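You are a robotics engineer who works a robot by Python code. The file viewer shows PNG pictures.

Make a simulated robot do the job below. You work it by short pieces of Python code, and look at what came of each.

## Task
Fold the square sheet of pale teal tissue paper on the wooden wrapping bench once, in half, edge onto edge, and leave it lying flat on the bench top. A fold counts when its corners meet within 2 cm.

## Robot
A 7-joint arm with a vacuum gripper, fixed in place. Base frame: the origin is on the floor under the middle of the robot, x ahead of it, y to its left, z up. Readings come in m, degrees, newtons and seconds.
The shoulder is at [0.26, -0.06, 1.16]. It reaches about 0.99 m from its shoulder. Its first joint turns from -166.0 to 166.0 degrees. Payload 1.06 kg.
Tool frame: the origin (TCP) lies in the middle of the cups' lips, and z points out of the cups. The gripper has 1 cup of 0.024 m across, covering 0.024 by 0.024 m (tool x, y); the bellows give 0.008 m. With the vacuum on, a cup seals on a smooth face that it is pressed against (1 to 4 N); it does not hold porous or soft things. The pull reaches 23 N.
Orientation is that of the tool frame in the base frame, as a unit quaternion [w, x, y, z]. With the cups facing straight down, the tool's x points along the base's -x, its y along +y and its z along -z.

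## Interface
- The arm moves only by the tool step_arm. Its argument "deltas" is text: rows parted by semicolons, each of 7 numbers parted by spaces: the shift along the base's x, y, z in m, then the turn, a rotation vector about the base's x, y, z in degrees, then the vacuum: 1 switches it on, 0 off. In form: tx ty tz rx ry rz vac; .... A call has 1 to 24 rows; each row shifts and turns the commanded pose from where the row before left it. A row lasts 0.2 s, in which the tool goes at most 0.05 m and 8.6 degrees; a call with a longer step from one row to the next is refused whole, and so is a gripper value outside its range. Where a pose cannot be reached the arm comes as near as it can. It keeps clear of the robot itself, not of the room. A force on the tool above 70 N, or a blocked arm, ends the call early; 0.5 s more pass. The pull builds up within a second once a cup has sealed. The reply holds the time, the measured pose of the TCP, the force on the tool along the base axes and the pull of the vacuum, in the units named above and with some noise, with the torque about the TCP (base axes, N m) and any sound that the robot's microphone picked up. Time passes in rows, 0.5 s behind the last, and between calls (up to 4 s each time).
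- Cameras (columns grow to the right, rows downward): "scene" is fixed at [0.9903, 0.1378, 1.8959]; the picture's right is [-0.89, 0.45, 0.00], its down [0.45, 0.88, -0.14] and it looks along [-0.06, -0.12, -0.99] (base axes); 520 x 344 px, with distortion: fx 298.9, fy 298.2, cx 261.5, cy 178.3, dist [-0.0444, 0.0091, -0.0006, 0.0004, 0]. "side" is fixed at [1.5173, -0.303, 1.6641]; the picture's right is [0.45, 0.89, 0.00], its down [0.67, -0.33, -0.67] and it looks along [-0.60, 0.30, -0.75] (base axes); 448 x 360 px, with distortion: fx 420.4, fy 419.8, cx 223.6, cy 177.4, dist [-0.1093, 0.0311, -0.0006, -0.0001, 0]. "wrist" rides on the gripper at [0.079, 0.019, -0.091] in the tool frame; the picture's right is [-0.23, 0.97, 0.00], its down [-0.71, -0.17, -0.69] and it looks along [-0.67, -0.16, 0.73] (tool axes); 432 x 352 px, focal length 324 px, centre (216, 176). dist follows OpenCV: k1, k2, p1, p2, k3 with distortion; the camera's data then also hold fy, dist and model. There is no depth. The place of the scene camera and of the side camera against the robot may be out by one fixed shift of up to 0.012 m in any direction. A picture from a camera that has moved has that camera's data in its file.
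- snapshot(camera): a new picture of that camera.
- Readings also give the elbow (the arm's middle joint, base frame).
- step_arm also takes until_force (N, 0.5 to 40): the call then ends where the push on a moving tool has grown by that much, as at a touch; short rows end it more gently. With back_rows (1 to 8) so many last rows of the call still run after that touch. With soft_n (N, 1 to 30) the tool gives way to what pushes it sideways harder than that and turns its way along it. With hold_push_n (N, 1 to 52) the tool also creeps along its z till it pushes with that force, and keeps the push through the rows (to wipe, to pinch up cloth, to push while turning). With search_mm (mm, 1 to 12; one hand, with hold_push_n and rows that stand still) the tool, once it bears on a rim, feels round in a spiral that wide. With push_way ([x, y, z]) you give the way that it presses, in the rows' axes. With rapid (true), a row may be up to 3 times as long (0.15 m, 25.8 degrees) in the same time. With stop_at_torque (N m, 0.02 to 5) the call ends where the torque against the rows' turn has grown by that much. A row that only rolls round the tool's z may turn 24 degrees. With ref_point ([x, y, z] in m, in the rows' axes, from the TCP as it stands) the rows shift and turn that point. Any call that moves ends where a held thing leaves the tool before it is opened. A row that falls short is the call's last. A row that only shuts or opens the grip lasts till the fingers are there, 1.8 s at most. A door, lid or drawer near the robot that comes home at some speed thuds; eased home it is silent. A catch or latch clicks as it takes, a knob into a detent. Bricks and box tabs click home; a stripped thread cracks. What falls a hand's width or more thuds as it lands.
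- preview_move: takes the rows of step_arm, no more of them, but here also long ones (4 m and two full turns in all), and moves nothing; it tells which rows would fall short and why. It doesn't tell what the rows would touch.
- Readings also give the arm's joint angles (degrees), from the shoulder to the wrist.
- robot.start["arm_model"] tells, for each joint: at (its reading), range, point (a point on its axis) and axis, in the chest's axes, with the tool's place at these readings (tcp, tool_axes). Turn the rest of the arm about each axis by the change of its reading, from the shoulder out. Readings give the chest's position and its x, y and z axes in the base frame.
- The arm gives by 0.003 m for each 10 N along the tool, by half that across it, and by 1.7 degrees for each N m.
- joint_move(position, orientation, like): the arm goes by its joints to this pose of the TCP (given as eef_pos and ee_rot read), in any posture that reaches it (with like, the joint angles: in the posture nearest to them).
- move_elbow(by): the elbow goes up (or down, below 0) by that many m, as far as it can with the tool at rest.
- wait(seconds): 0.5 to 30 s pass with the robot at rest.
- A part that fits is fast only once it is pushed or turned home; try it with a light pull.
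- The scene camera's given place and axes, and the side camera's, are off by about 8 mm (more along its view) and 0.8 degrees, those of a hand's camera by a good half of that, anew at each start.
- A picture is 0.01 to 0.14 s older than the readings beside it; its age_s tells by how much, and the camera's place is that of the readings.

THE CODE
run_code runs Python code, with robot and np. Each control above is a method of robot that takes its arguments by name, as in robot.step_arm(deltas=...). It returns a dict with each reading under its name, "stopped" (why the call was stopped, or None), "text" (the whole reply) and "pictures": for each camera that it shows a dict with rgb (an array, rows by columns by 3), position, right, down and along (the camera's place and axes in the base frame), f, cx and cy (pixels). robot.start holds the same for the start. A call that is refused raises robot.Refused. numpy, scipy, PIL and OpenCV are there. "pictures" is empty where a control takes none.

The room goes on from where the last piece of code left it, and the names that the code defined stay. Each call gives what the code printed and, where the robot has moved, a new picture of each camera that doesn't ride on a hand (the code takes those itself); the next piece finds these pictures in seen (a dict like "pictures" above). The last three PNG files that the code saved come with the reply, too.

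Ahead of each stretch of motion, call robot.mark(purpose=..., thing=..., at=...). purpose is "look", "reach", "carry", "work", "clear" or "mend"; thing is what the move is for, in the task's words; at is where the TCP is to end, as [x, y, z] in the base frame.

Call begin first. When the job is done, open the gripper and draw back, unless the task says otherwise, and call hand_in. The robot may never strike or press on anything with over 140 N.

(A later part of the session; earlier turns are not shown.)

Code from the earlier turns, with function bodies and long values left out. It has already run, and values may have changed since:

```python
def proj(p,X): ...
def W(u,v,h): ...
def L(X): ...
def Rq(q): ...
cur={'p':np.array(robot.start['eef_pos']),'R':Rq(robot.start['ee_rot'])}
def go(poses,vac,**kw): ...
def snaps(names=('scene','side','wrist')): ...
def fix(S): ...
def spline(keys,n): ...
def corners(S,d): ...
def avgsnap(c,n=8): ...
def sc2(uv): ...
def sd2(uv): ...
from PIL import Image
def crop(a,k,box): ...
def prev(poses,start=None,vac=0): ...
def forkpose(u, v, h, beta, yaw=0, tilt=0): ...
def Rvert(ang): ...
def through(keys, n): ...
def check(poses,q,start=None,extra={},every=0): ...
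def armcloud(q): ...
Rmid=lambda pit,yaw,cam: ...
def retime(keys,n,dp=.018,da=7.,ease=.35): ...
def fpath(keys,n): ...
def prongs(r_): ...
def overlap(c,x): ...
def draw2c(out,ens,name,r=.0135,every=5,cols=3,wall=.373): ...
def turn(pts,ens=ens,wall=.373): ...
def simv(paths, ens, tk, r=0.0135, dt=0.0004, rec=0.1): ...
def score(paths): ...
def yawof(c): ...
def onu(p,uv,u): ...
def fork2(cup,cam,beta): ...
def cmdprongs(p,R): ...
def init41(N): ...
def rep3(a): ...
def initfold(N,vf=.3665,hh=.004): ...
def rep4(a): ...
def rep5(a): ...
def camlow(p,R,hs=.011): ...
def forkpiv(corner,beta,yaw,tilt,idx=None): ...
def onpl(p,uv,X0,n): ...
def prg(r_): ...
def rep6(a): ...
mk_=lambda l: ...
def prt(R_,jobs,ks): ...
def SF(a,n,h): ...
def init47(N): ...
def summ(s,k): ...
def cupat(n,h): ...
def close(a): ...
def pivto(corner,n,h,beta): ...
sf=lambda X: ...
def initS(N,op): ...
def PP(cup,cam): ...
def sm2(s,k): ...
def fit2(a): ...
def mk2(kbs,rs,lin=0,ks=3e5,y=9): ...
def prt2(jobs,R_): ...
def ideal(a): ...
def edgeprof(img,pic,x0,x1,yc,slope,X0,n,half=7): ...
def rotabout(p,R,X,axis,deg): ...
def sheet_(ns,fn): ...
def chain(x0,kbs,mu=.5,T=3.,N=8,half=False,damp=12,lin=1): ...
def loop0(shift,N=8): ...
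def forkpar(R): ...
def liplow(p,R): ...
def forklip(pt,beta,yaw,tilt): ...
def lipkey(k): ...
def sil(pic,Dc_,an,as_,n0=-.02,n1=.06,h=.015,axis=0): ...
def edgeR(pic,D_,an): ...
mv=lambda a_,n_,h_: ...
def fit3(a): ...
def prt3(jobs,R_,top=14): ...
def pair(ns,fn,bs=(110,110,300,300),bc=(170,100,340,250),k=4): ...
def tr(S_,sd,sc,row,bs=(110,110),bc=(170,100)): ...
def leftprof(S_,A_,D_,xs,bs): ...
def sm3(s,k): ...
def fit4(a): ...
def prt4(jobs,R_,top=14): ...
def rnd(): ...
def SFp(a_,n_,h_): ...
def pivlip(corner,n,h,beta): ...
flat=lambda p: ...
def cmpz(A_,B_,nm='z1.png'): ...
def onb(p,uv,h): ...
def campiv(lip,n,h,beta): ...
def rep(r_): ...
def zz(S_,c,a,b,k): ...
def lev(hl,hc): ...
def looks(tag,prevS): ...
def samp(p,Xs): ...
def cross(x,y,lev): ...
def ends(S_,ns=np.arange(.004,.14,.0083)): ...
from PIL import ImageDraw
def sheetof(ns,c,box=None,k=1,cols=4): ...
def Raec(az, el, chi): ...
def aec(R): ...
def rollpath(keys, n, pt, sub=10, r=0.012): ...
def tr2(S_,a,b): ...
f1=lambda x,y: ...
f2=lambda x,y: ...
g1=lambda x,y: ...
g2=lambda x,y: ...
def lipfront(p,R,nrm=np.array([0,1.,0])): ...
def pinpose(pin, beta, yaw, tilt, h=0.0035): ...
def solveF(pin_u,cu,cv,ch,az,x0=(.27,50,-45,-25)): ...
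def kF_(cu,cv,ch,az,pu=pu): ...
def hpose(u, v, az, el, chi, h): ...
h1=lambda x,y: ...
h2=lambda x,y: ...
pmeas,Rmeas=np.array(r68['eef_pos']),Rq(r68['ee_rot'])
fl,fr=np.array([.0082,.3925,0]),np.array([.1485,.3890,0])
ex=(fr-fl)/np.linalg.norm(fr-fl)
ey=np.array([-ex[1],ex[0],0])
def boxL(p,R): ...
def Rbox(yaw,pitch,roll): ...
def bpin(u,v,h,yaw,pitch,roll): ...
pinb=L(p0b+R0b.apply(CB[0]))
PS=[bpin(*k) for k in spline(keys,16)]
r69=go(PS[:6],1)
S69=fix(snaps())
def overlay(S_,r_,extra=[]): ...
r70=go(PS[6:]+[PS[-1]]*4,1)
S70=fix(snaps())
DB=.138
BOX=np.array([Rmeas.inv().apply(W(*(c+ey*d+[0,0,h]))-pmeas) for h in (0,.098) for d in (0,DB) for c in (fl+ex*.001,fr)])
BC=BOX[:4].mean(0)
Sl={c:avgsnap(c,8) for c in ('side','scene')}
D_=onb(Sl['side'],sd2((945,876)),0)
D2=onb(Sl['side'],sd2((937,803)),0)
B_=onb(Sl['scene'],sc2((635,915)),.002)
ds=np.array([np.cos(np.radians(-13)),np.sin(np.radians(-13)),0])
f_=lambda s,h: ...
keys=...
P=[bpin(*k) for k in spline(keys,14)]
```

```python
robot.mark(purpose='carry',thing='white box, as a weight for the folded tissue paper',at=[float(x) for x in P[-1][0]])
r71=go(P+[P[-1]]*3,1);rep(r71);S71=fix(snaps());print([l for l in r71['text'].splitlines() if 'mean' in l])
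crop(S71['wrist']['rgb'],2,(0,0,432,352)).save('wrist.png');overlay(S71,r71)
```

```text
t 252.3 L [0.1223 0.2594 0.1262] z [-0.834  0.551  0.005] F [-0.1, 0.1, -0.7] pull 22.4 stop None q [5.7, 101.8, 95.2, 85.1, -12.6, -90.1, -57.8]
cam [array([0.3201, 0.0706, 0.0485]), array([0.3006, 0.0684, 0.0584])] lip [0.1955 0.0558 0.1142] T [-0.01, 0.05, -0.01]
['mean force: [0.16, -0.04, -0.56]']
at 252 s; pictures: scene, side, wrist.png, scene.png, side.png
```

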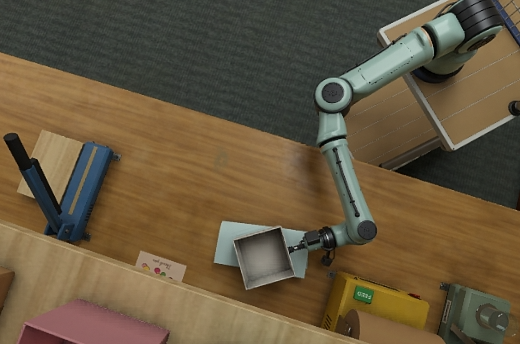

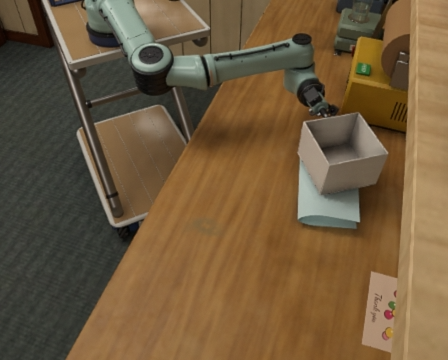

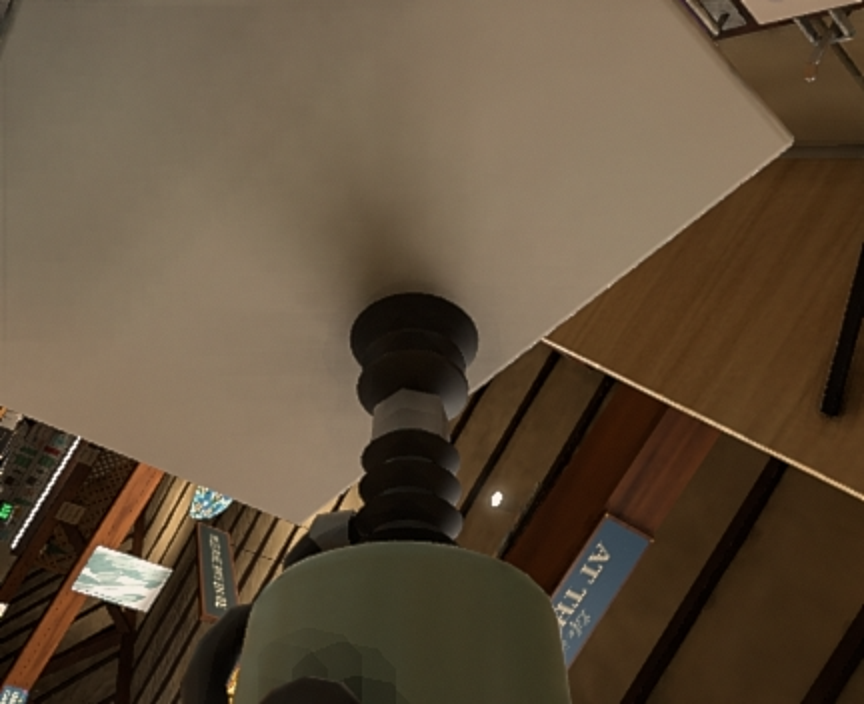

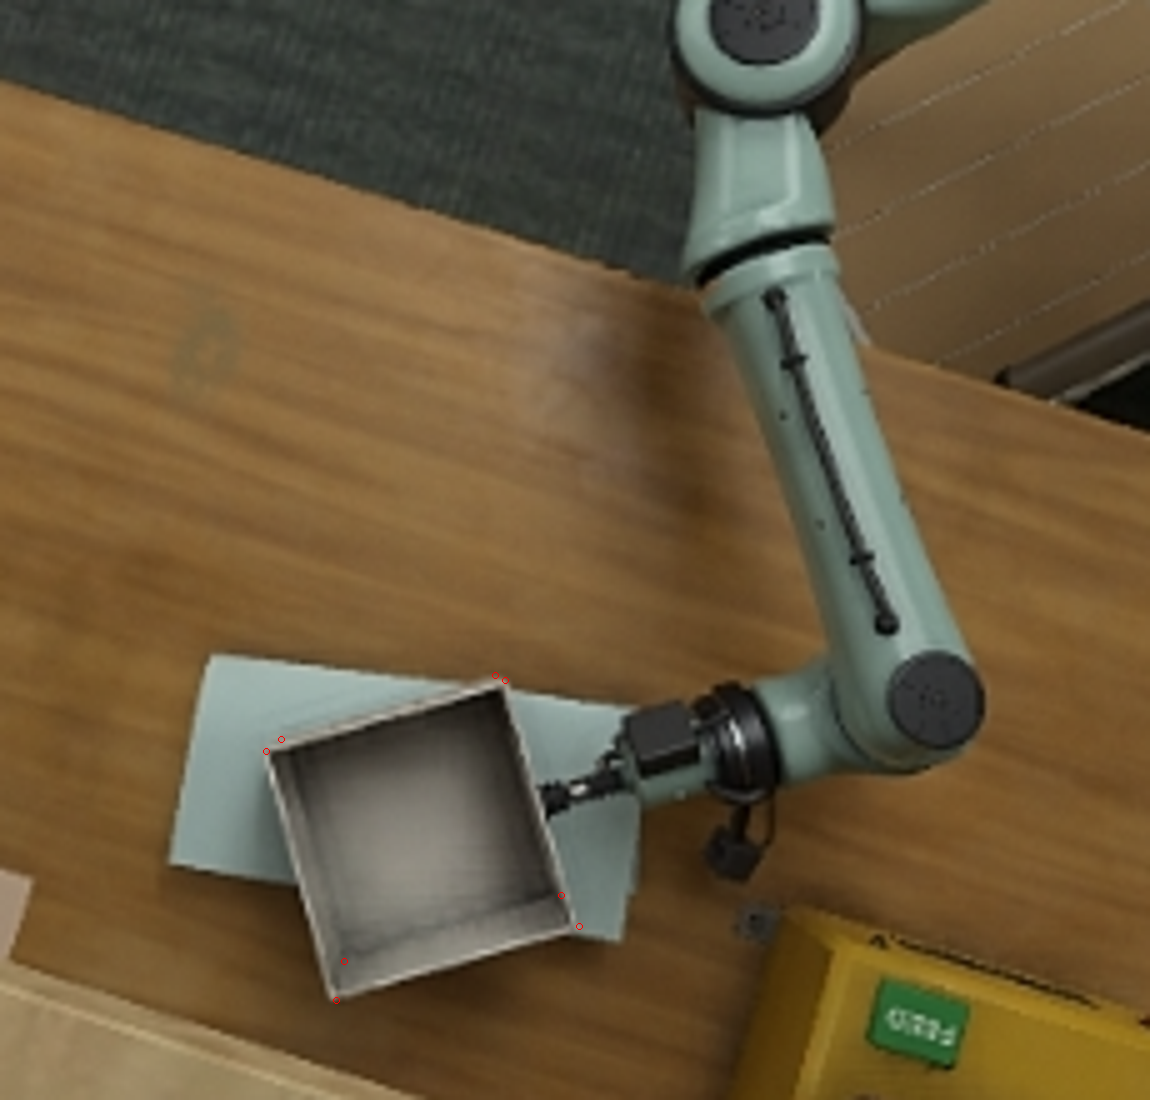

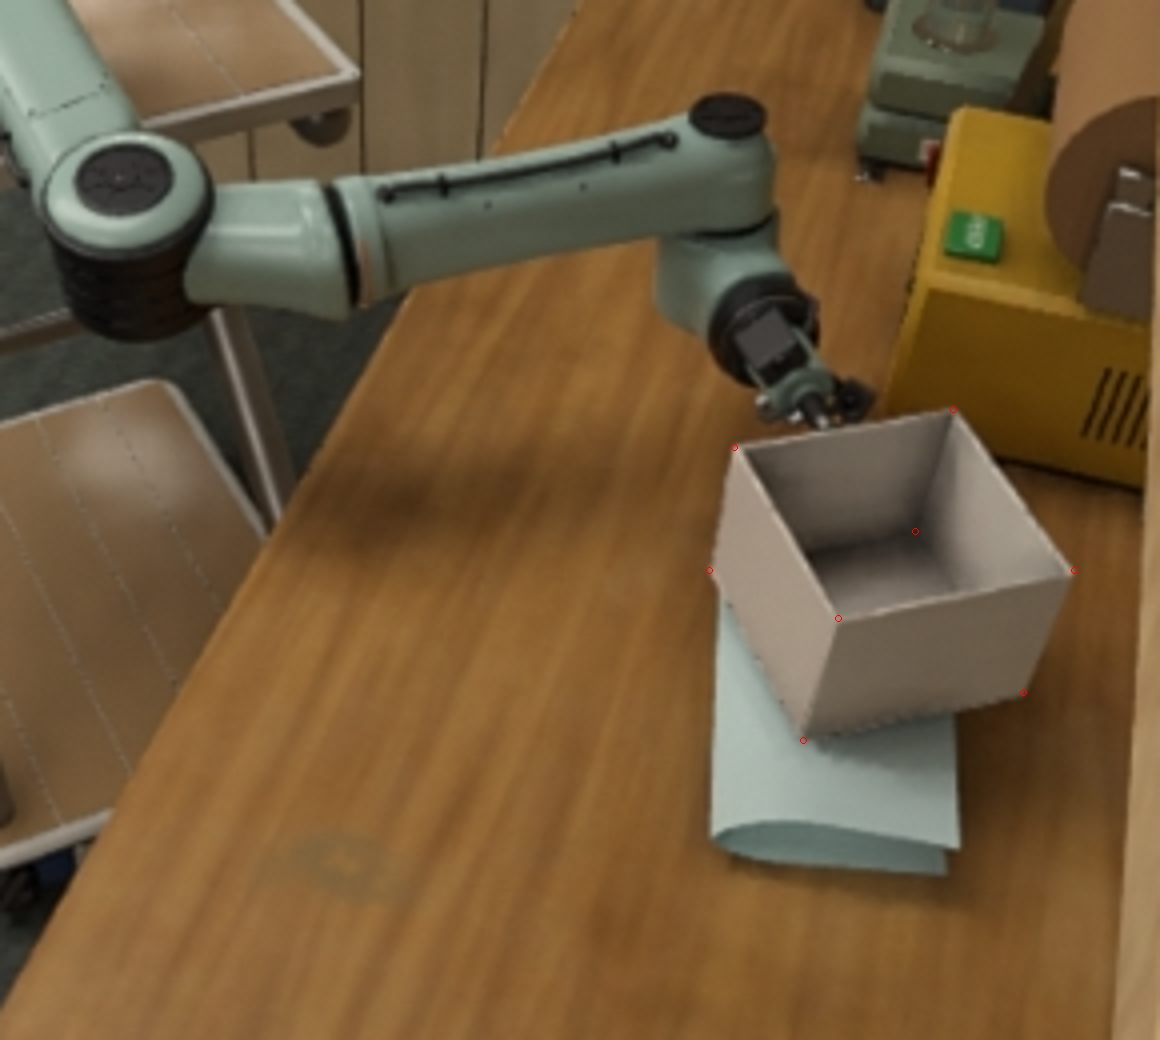

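```python
Sm={c:avgsnap(c,10) for c in ('side','scene')}
Image.fromarray(zz(Sm,'scene',(140,620),(700,1020),9)).save('z1.png');Image.fromarray(zz(Sm,'side',(680,700),(1000,900),13)).save('z2.png')
print([int(x) for x in sc2((140,620))],[int(x) for x in sd2((680,700))])
cs_=corners(Sm,{'A':((169,863),(961,848)),'fL':((211,655),(712,836))});print('D',onb(Sm['side'],sd2((947,873)),0).round(4),'B',[onb(Sm['scene'],sc2((621,941)),h).round(4) for h in (.03,.05,.07)],'C',onb(Sm['scene'],sc2((637,891)),0).round(4))
```

```text
[207, 213] [289, 184]
A [-0.0756  0.3711  0.0428] [0.0003 0.0003]
fL [-0.0939  0.2429  0.0209] [0.0002 0.0002]
D [-0.0606  0.3729  0.    ] B [array([0.2054, 0.3334, 0.03  ]), array([0.2016, 0.3304, 0.05  ]), array([0.1978, 0.3275, 0.07  ])] C [0.2118 0.3047 0.    ]
at 252 s; pictures: z1.png, z2.png
```

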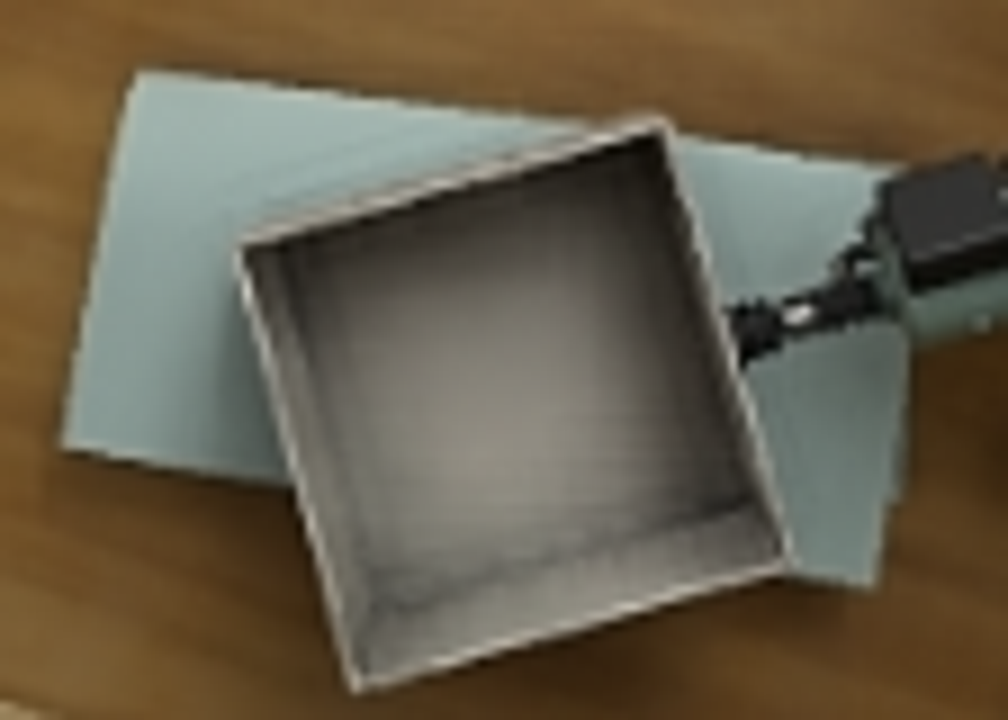

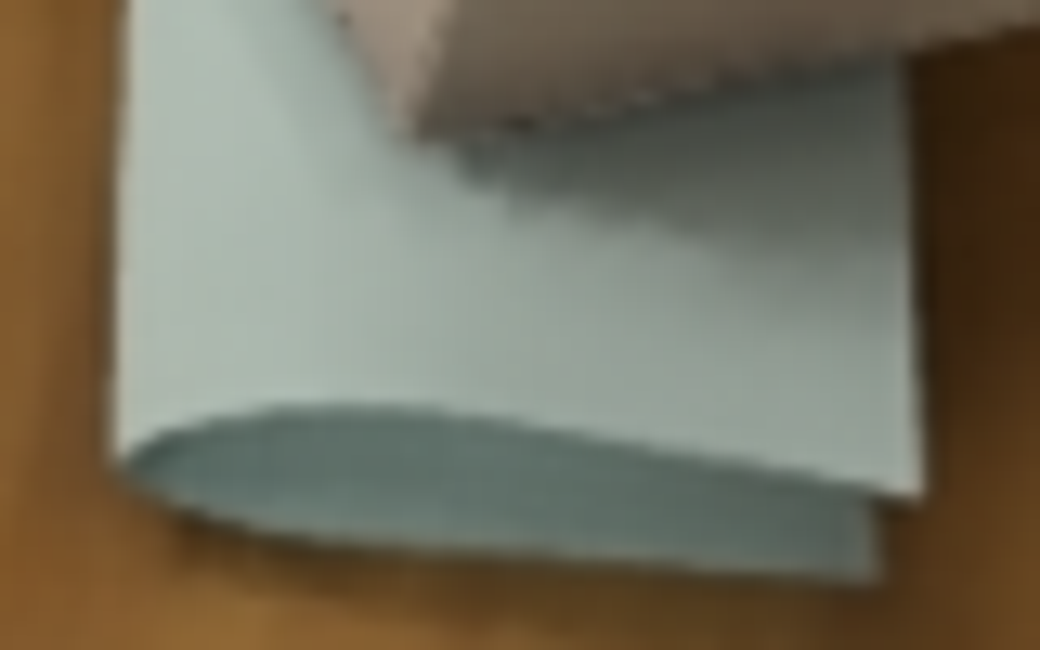

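```python
Dc=np.array([-.0606,.3729,0]);an=np.radians(-14.0);ea=np.array([np.cos(an),np.sin(an),0]);en_=np.array([-np.sin(an),np.cos(an),0])
def bcen(u,v,h,yaw,pitch=0,roll=0):
    R=Rbox(yaw,pitch,roll);return W(u,v,h)-R.apply(BC),R
c0_=L(cur['p']+cur['R'].apply(BC));print(sf(c0_))
c1_=c0_+ea*.0085-en_*.008
keys=[(0,*c0_,57.5),(4,c1_[0],c1_[1],.040,51.9),(8,c1_[0],c1_[1],.020,51.9)]
P=[bcen(*k) for k in spline(keys,8)]
q=check(P,np.array(r71['joint angles']))
robot.mark(purpose='work',thing='fold of the tissue paper',at=[float(x) for x in P[-1][0]])
r72=go(P+[P[-1]]*3,1);rep(r72);S72=fix(snaps());print([l for l in r72['text'].splitlines() if 'mean' in l])
Sn={c:avgsnap(c,10) for c in ('side','scene')}
Image.fromarray(zz(Sn,'side',(680,700),(1000,900),13)).save('z2.png');overlay(Sn,r72)
```

```text
[0.1367 0.0963 0.0473]
step 0.006 2.1 margin 14 dq 2 err 0.0000 {'bench': (0.023, 'cam', 7), 'cart': (0.101, 'upper', 7), 'box': (0.111, 'tool', 0), 'disp': (0.036, 'cam', 0), 'shelf': (0.162, 'tool', 0)} 
   q [ 10 104  92  90 -14 -86 -56] elbow [ 0.1  -0.21  0.16] wrist [0.276 0.12  0.1  ] fore-end [0.275 0.118 0.168]
t 254.6 L [0.1261 0.2459 0.1003] z [-0.777  0.63   0.005] F [0.2, 1.3, -0.9] pull 23.0 stop None q [9.7, 102.8, 91.3, 90.2, -13.1, -86.1, -54.9]
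cam [array([0.3351, 0.0866, 0.023 ]), array([0.3157, 0.0829, 0.0328])] lip [0.2118 0.062  0.0883] T [-0.01, 0.02, -0.01]
['mean force: [-0.13, 0.15, -0.64]']
at 255 s; pictures: scene, side, z2.png, scene.png, side.png
```

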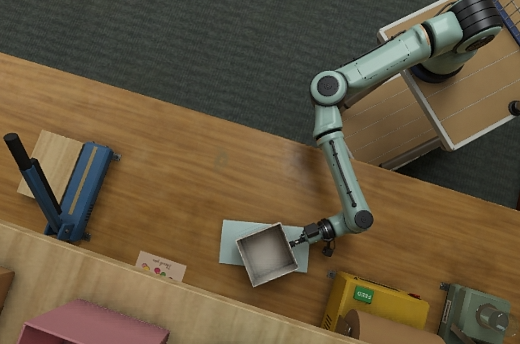

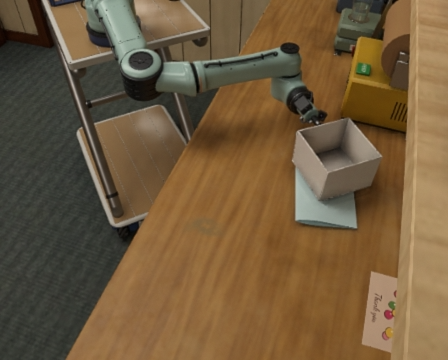

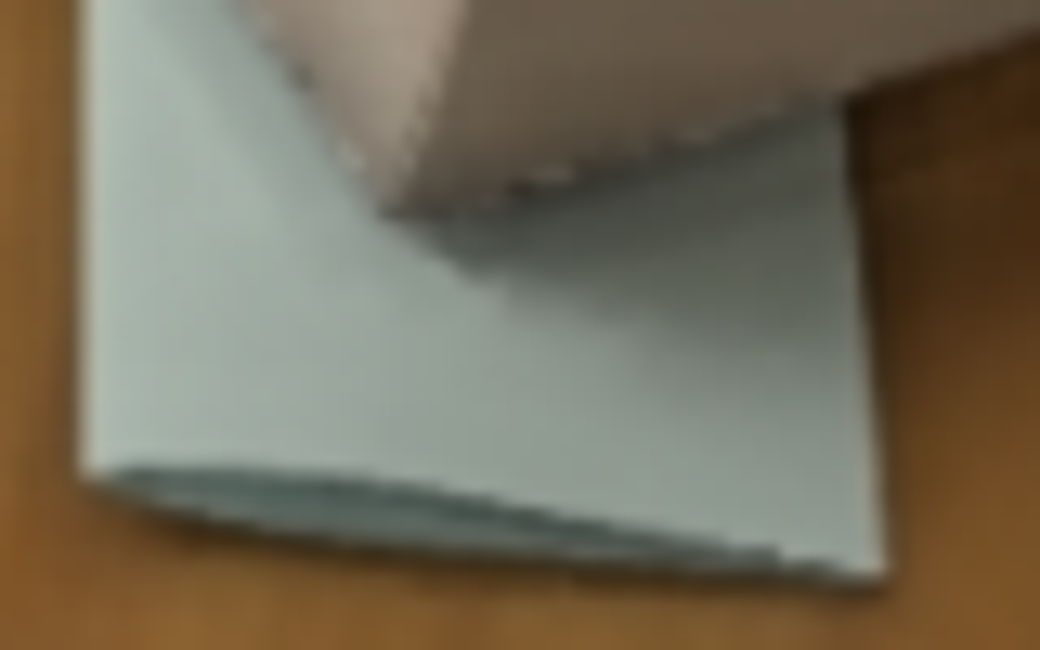

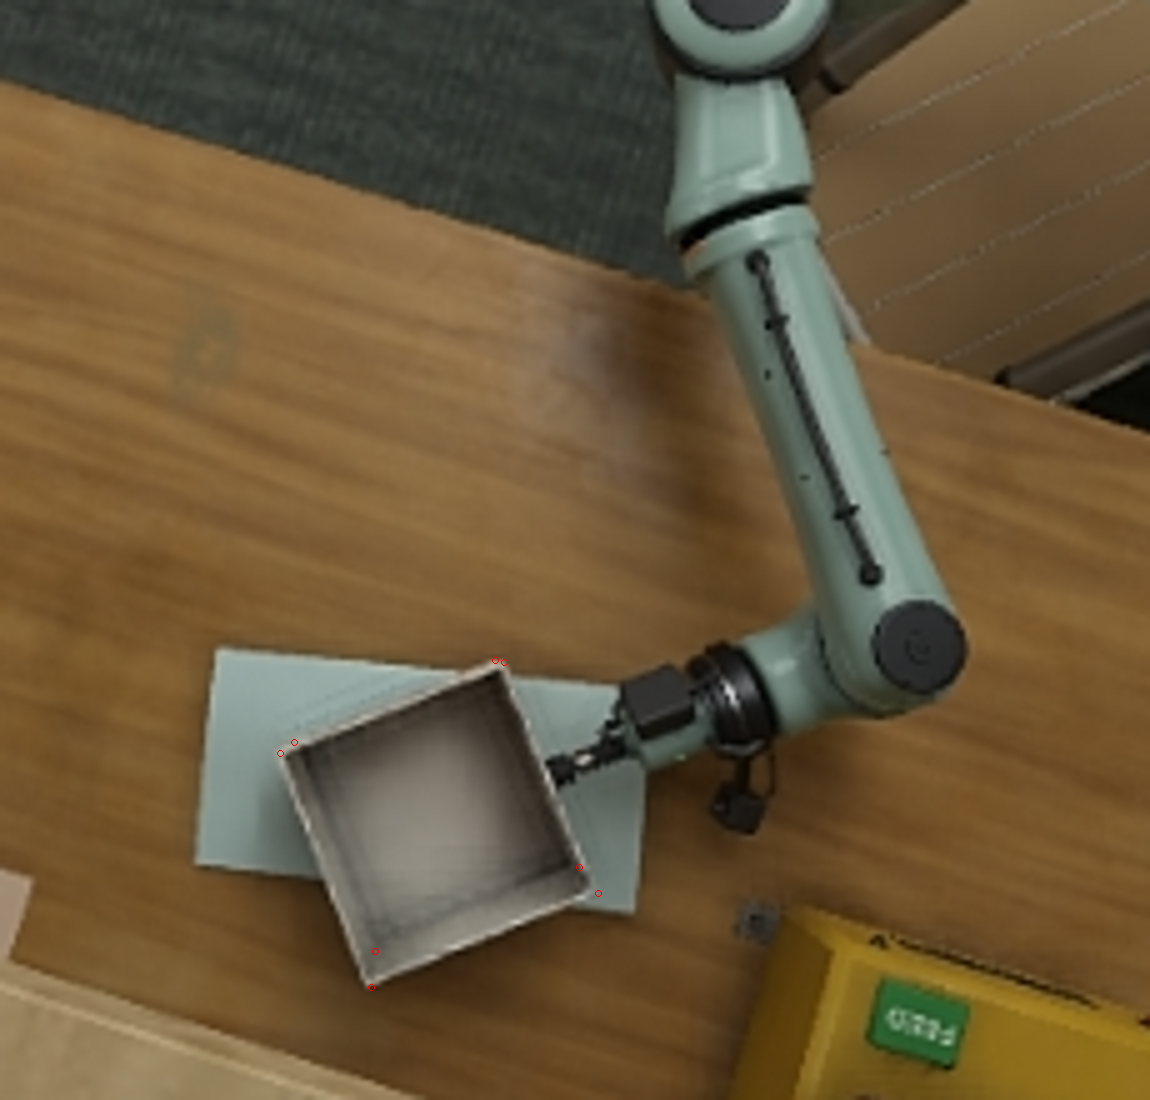

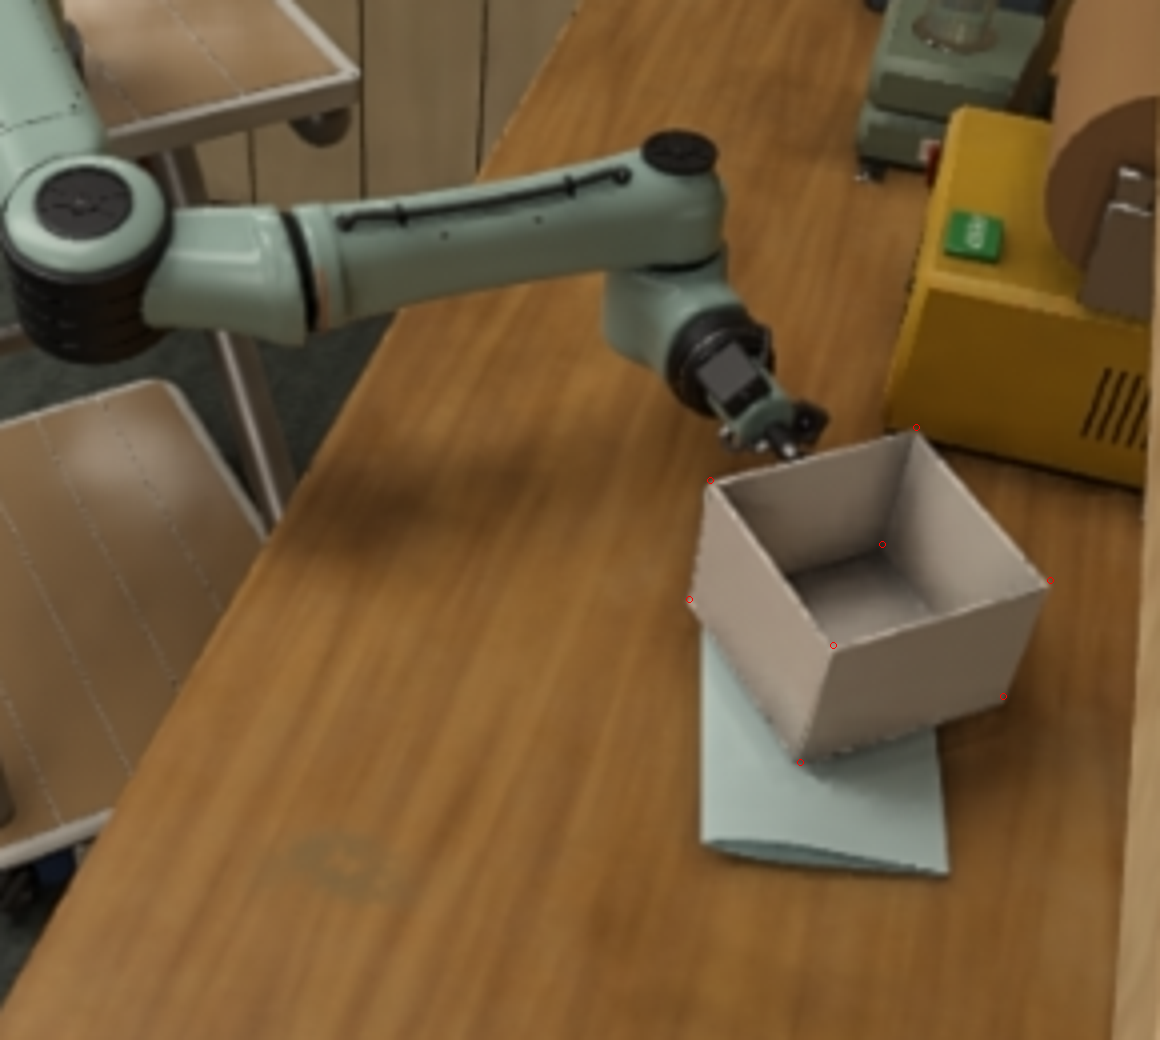

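```python
P=[bcen(c1_[0],c1_[1],h,51.9) for h in (.017,.012,.007,.004,.0022,.0012)]
robot.mark(purpose='work',thing='fold of the tissue paper',at=[float(x) for x in P[-1][0]])
r73=go(P+[P[-1]]*4,1);rep(r73);print([l for l in r73['text'].splitlines() if 'mean' in l],boxL(np.array(r73['eef_pos']),Rq(r73['ee_rot']))[:4].round(4))
So={c:avgsnap(c,10) for c in ('side','scene')}
Image.fromarray(zz(So,'side',(680,700),(1000,900),13)).save('z2.png');overlay(So,r73)
```

```text
t 256.7 L [0.1247 0.2454 0.0814] z [-0.777  0.63   0.005] F [-0.2, 0.4, -0.2] pull 22.9 stop None q [9.3, 102.7, 88.8, 89.2, -13.2, -86.1, -52.2]
cam [array([0.3339, 0.0858, 0.0041]), array([0.3146, 0.0821, 0.0139])] lip [0.2106 0.0612 0.0694] T [0.02, 0.01, 0.0]
['mean force: [0.1, -0.16, -0.48]'] [[ 0.0786  0.1909  0.0016]
 [ 0.1672  0.2984  0.0022]
 [-0.0279  0.2787  0.002 ]
 [ 0.0608  0.3862  0.0026]]
at 257 s; pictures: scene, side, z2.png, scene.png, side.png
```

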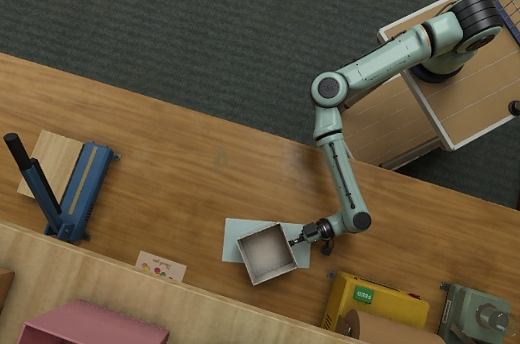

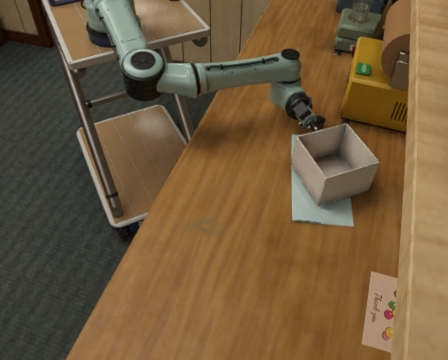

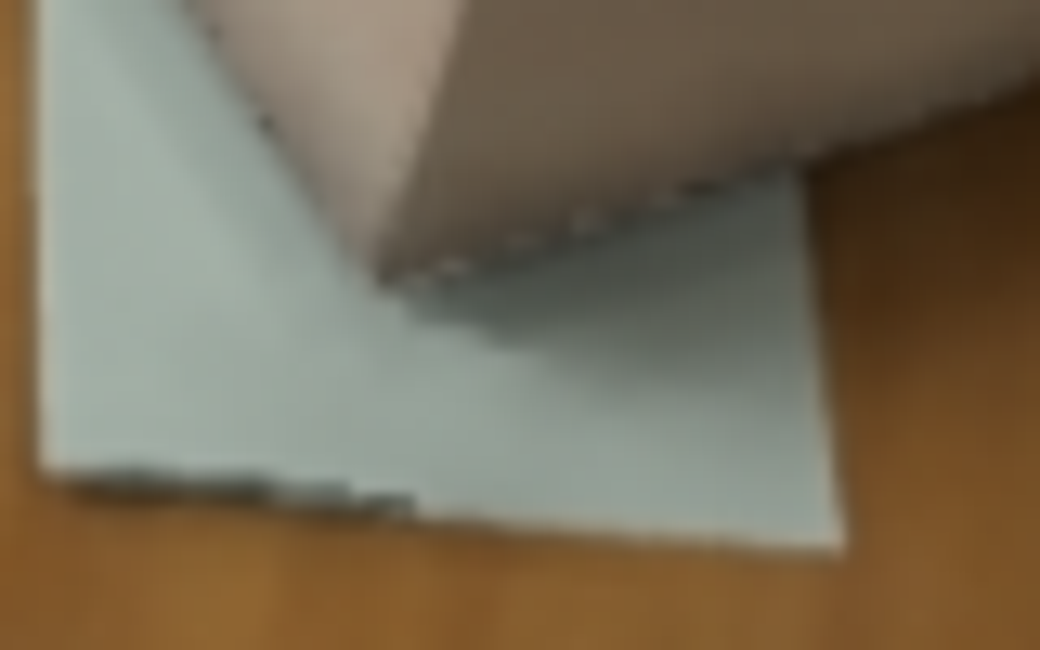

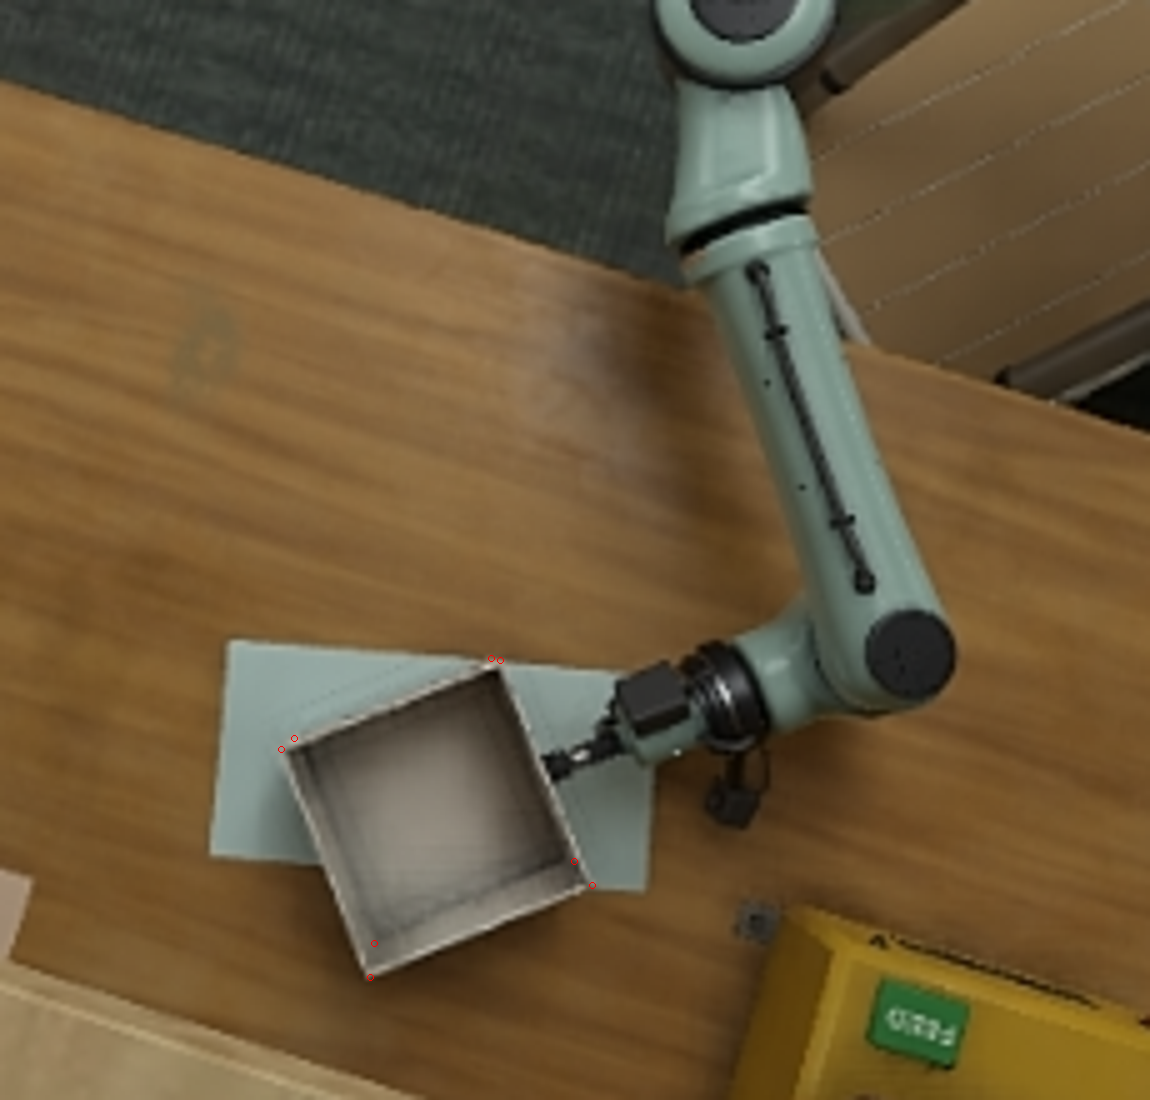

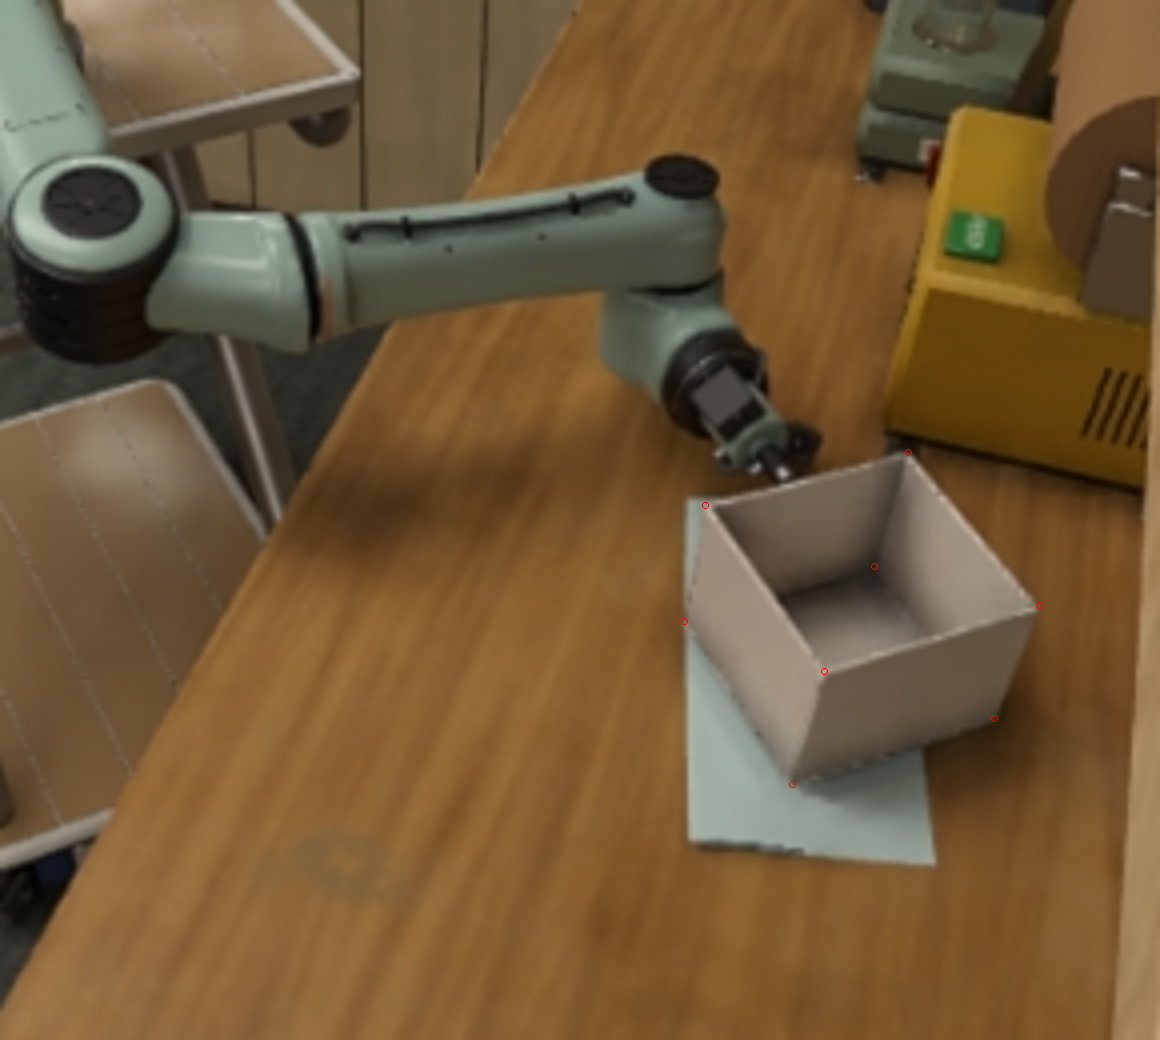

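```python
P=[bcen(c1_[0],c1_[1],h,51.9) for h in (.0016,.0022,.003,.004,.005,.006,.007,.008,.009)]
robot.mark(purpose='work',thing='fold of the tissue paper',at=[float(x) for x in P[-1][0]])
r74=go(P+[P[-1]]*4,1);rep(r74);print([l for l in r74['text'].splitlines() if 'mean' in l],boxL(np.array(r74['eef_pos']),Rq(r74['ee_rot']))[:4].round(4))
Sp={c:avgsnap(c,10) for c in ('side','scene')}
Image.fromarray(np.vstack([zz(s_,'side',(660,720),(980,890),13) for s_ in (So,Sp)])).save('z2.png');overlay(Sp,r74)
```

```text
t 259.4 L [0.1257 0.244  0.09  ] z [-0.777  0.63   0.005] F [0.0, -0.1, -0.6] pull 23.0 stop None q [9.4, 102.1, 89.1, 89.7, -12.5, -86.3, -52.6]
cam [array([0.3352, 0.0847, 0.0127]), array([0.3159, 0.0809, 0.0225])] lip [0.2119 0.06   0.078 ] T [0.0, 0.05, -0.03]
['mean force: [-0.06, 0.35, -0.55]'] [[ 0.0795  0.1895  0.0102]
 [ 0.1682  0.297   0.0108]
 [-0.0269  0.2773  0.0106]
 [ 0.0617  0.3848  0.0112]]
at 259 s; pictures: scene, side, z2.png, scene.png, side.png
```

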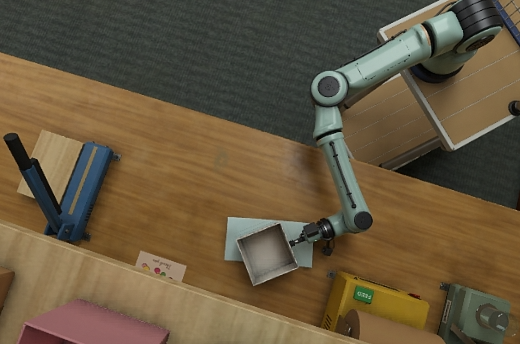

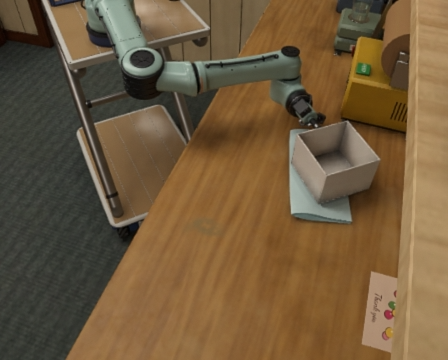

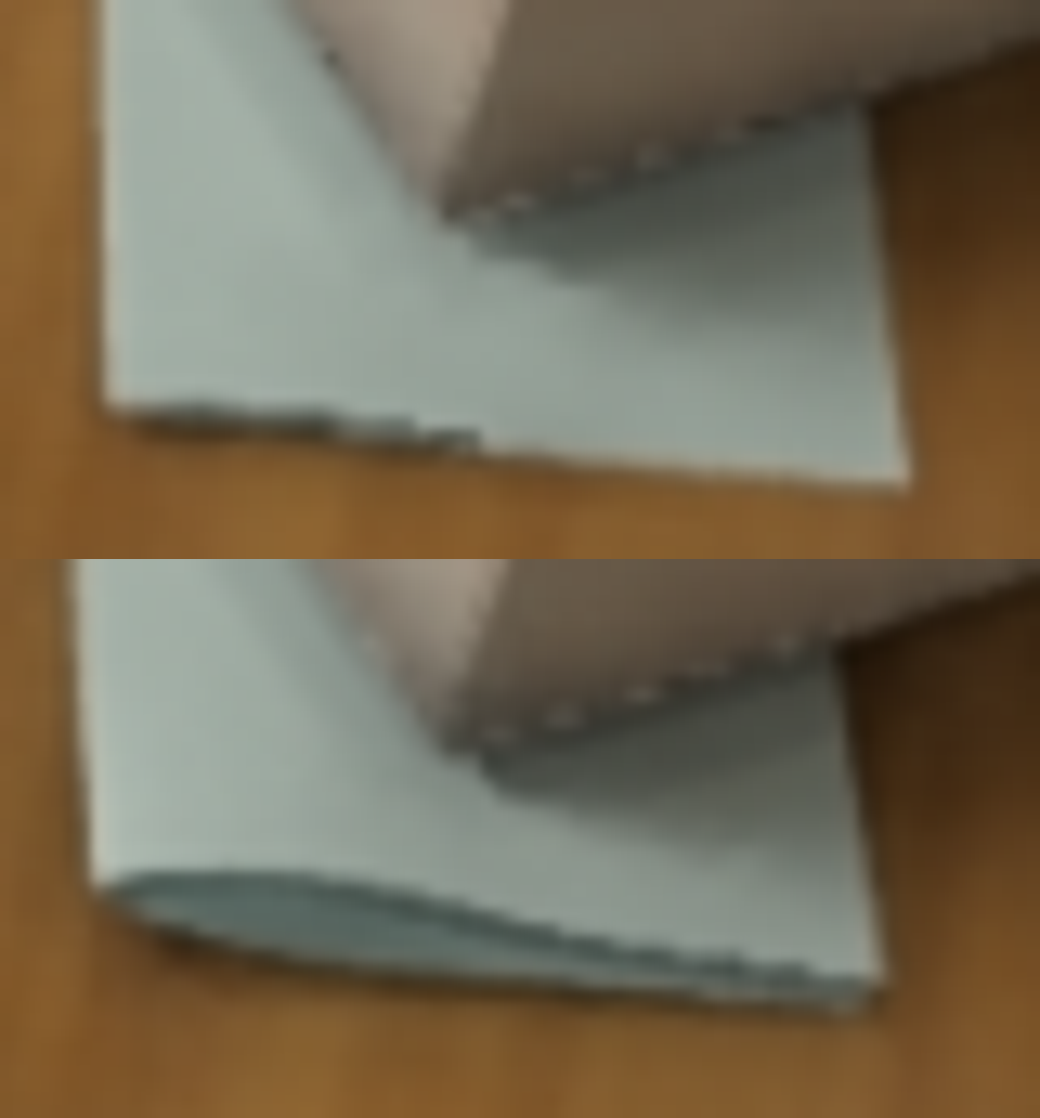

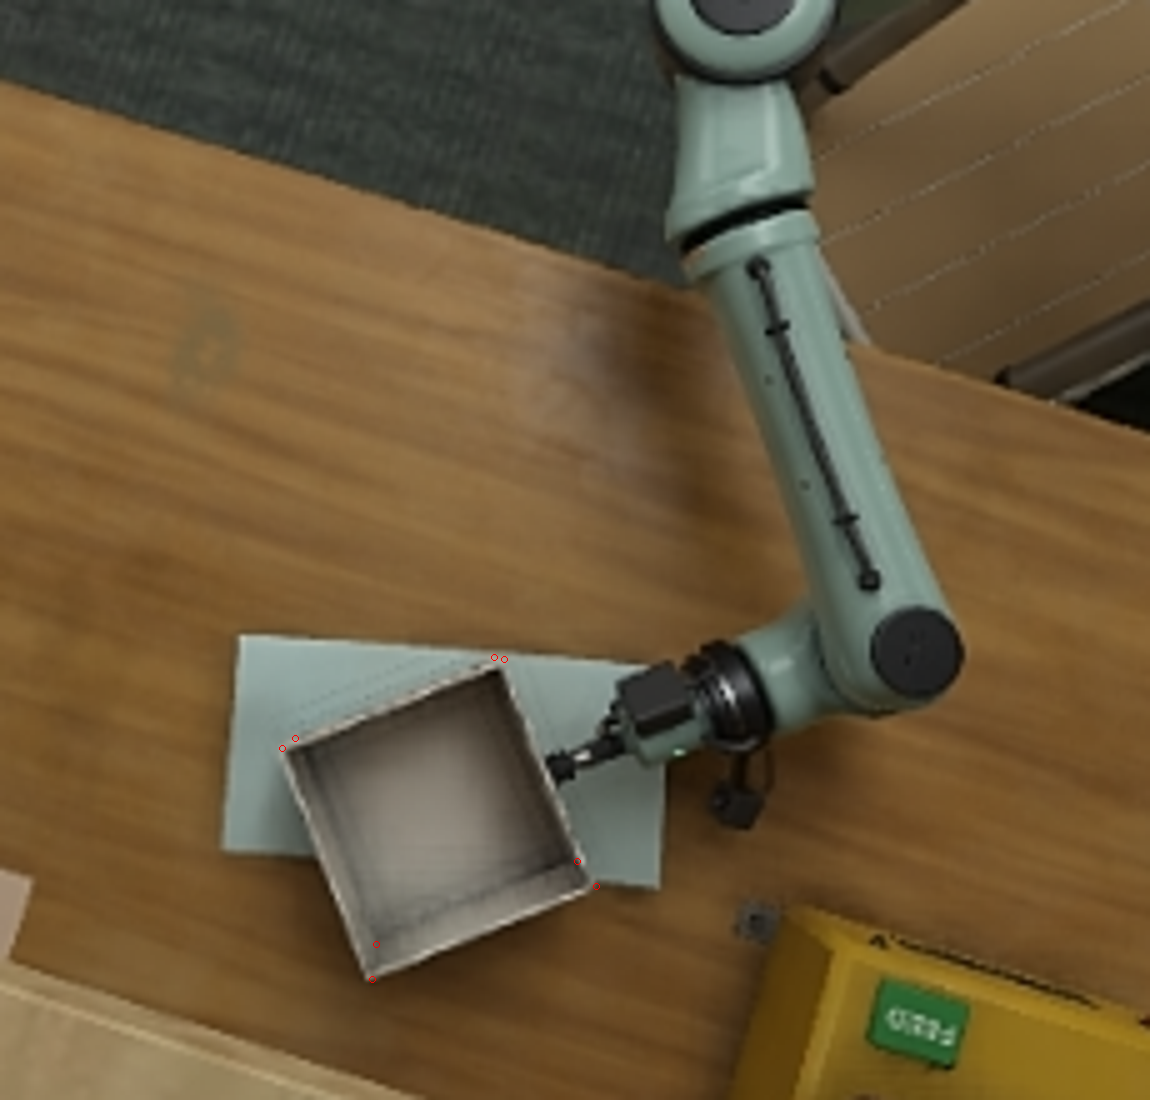

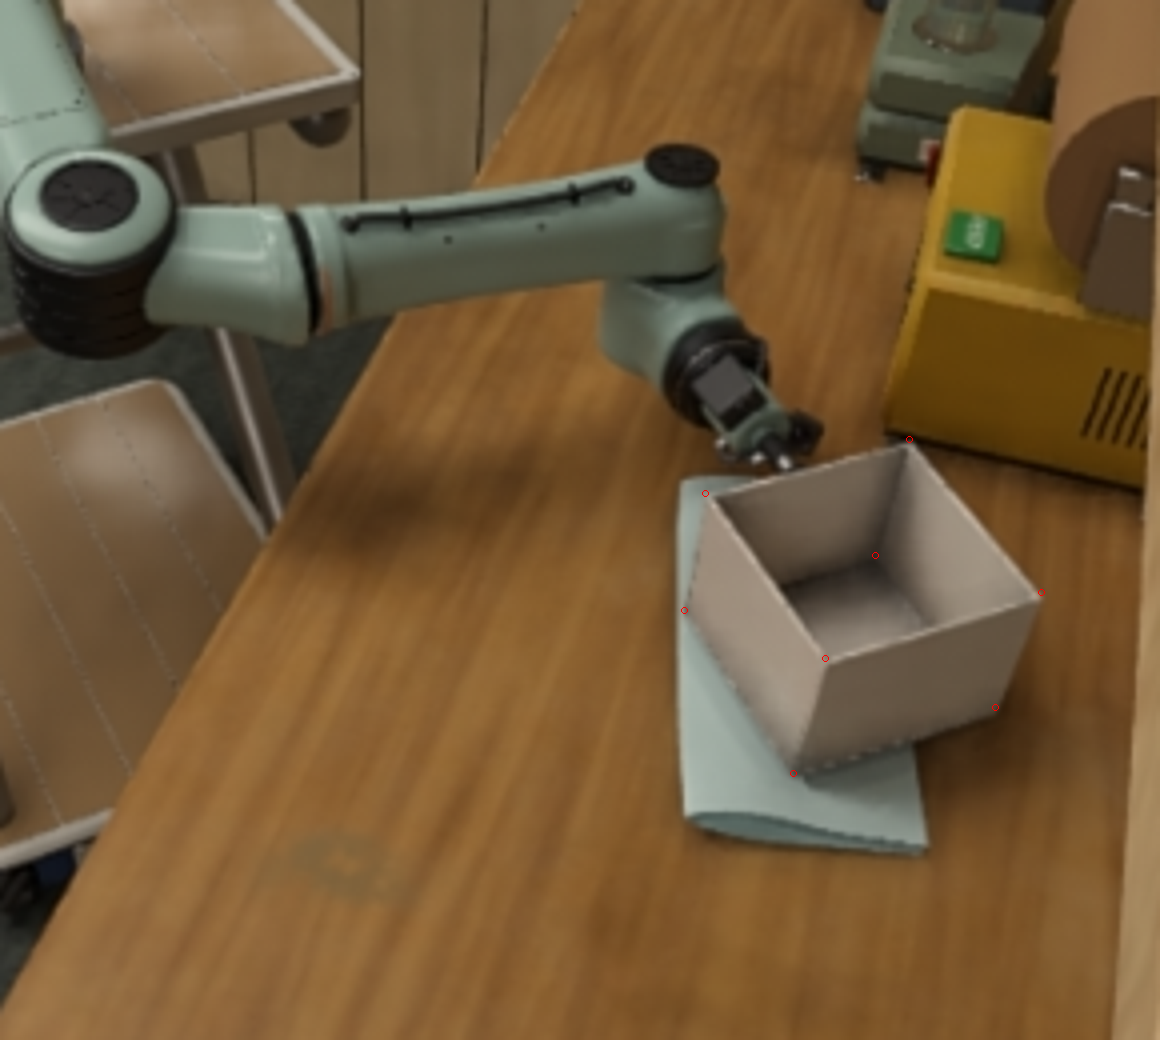

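```python
Sq={c:avgsnap(c,8) for c in ('side','scene')}
print(np.abs(Sq['side']['rgb']-Sp['side']['rgb']).max())
cs_=corners(Sp,{'A':((222,850),(929,848)),'fL':((240,635),(684,820))});D_=onb(Sp['side'],sd2((925,857)),0);B_=onb(Sp['scene'],sc2((659,888)),.008);print(D_,B_,np.degrees(np.arctan2(*(B_-cs_['A'])[[1,0]])))
Dc=D_*[1,1,0];an=np.arctan2(*(B_-cs_['A'])[[1,0]]);ea=np.array([np.cos(an),np.sin(an),0]);en_=np.array([-np.sin(an),np.cos(an),0])
print({k:sf(v) for k,v in cs_.items()},[sf(x) for x in boxL(cur['p'],cur['R'])[:4]],sf(L(cur['p']+cur['R'].apply(BC))))
Image.fromarray(zz(Sp,'scene',(180,600),(740,1000),9)).save('z1.png')
```

```text
1.7000000000000028
A [-0.0499  0.3602  0.0041] [0.0002 0.0002]
fL [-0.0812  0.2255  0.0118] [0.0002 0.0002]
[-0.0535787  0.3596322  0.       ] [0.22315579 0.29781896 0.008     ] -12.863160217249389
{'A': array([0.0034, 0.1413, 0.0041]), 'fL': array([0.0029, 0.0031, 0.0118])} [array([0.1647, 0.0036, 0.009 ]), array([0.2274, 0.128 , 0.0093]), array([0.0414, 0.0656, 0.0087]), array([0.1041, 0.1901, 0.009 ])] [0.1344 0.0968 0.009 ]
at 259 s; pictures: z1.png
```

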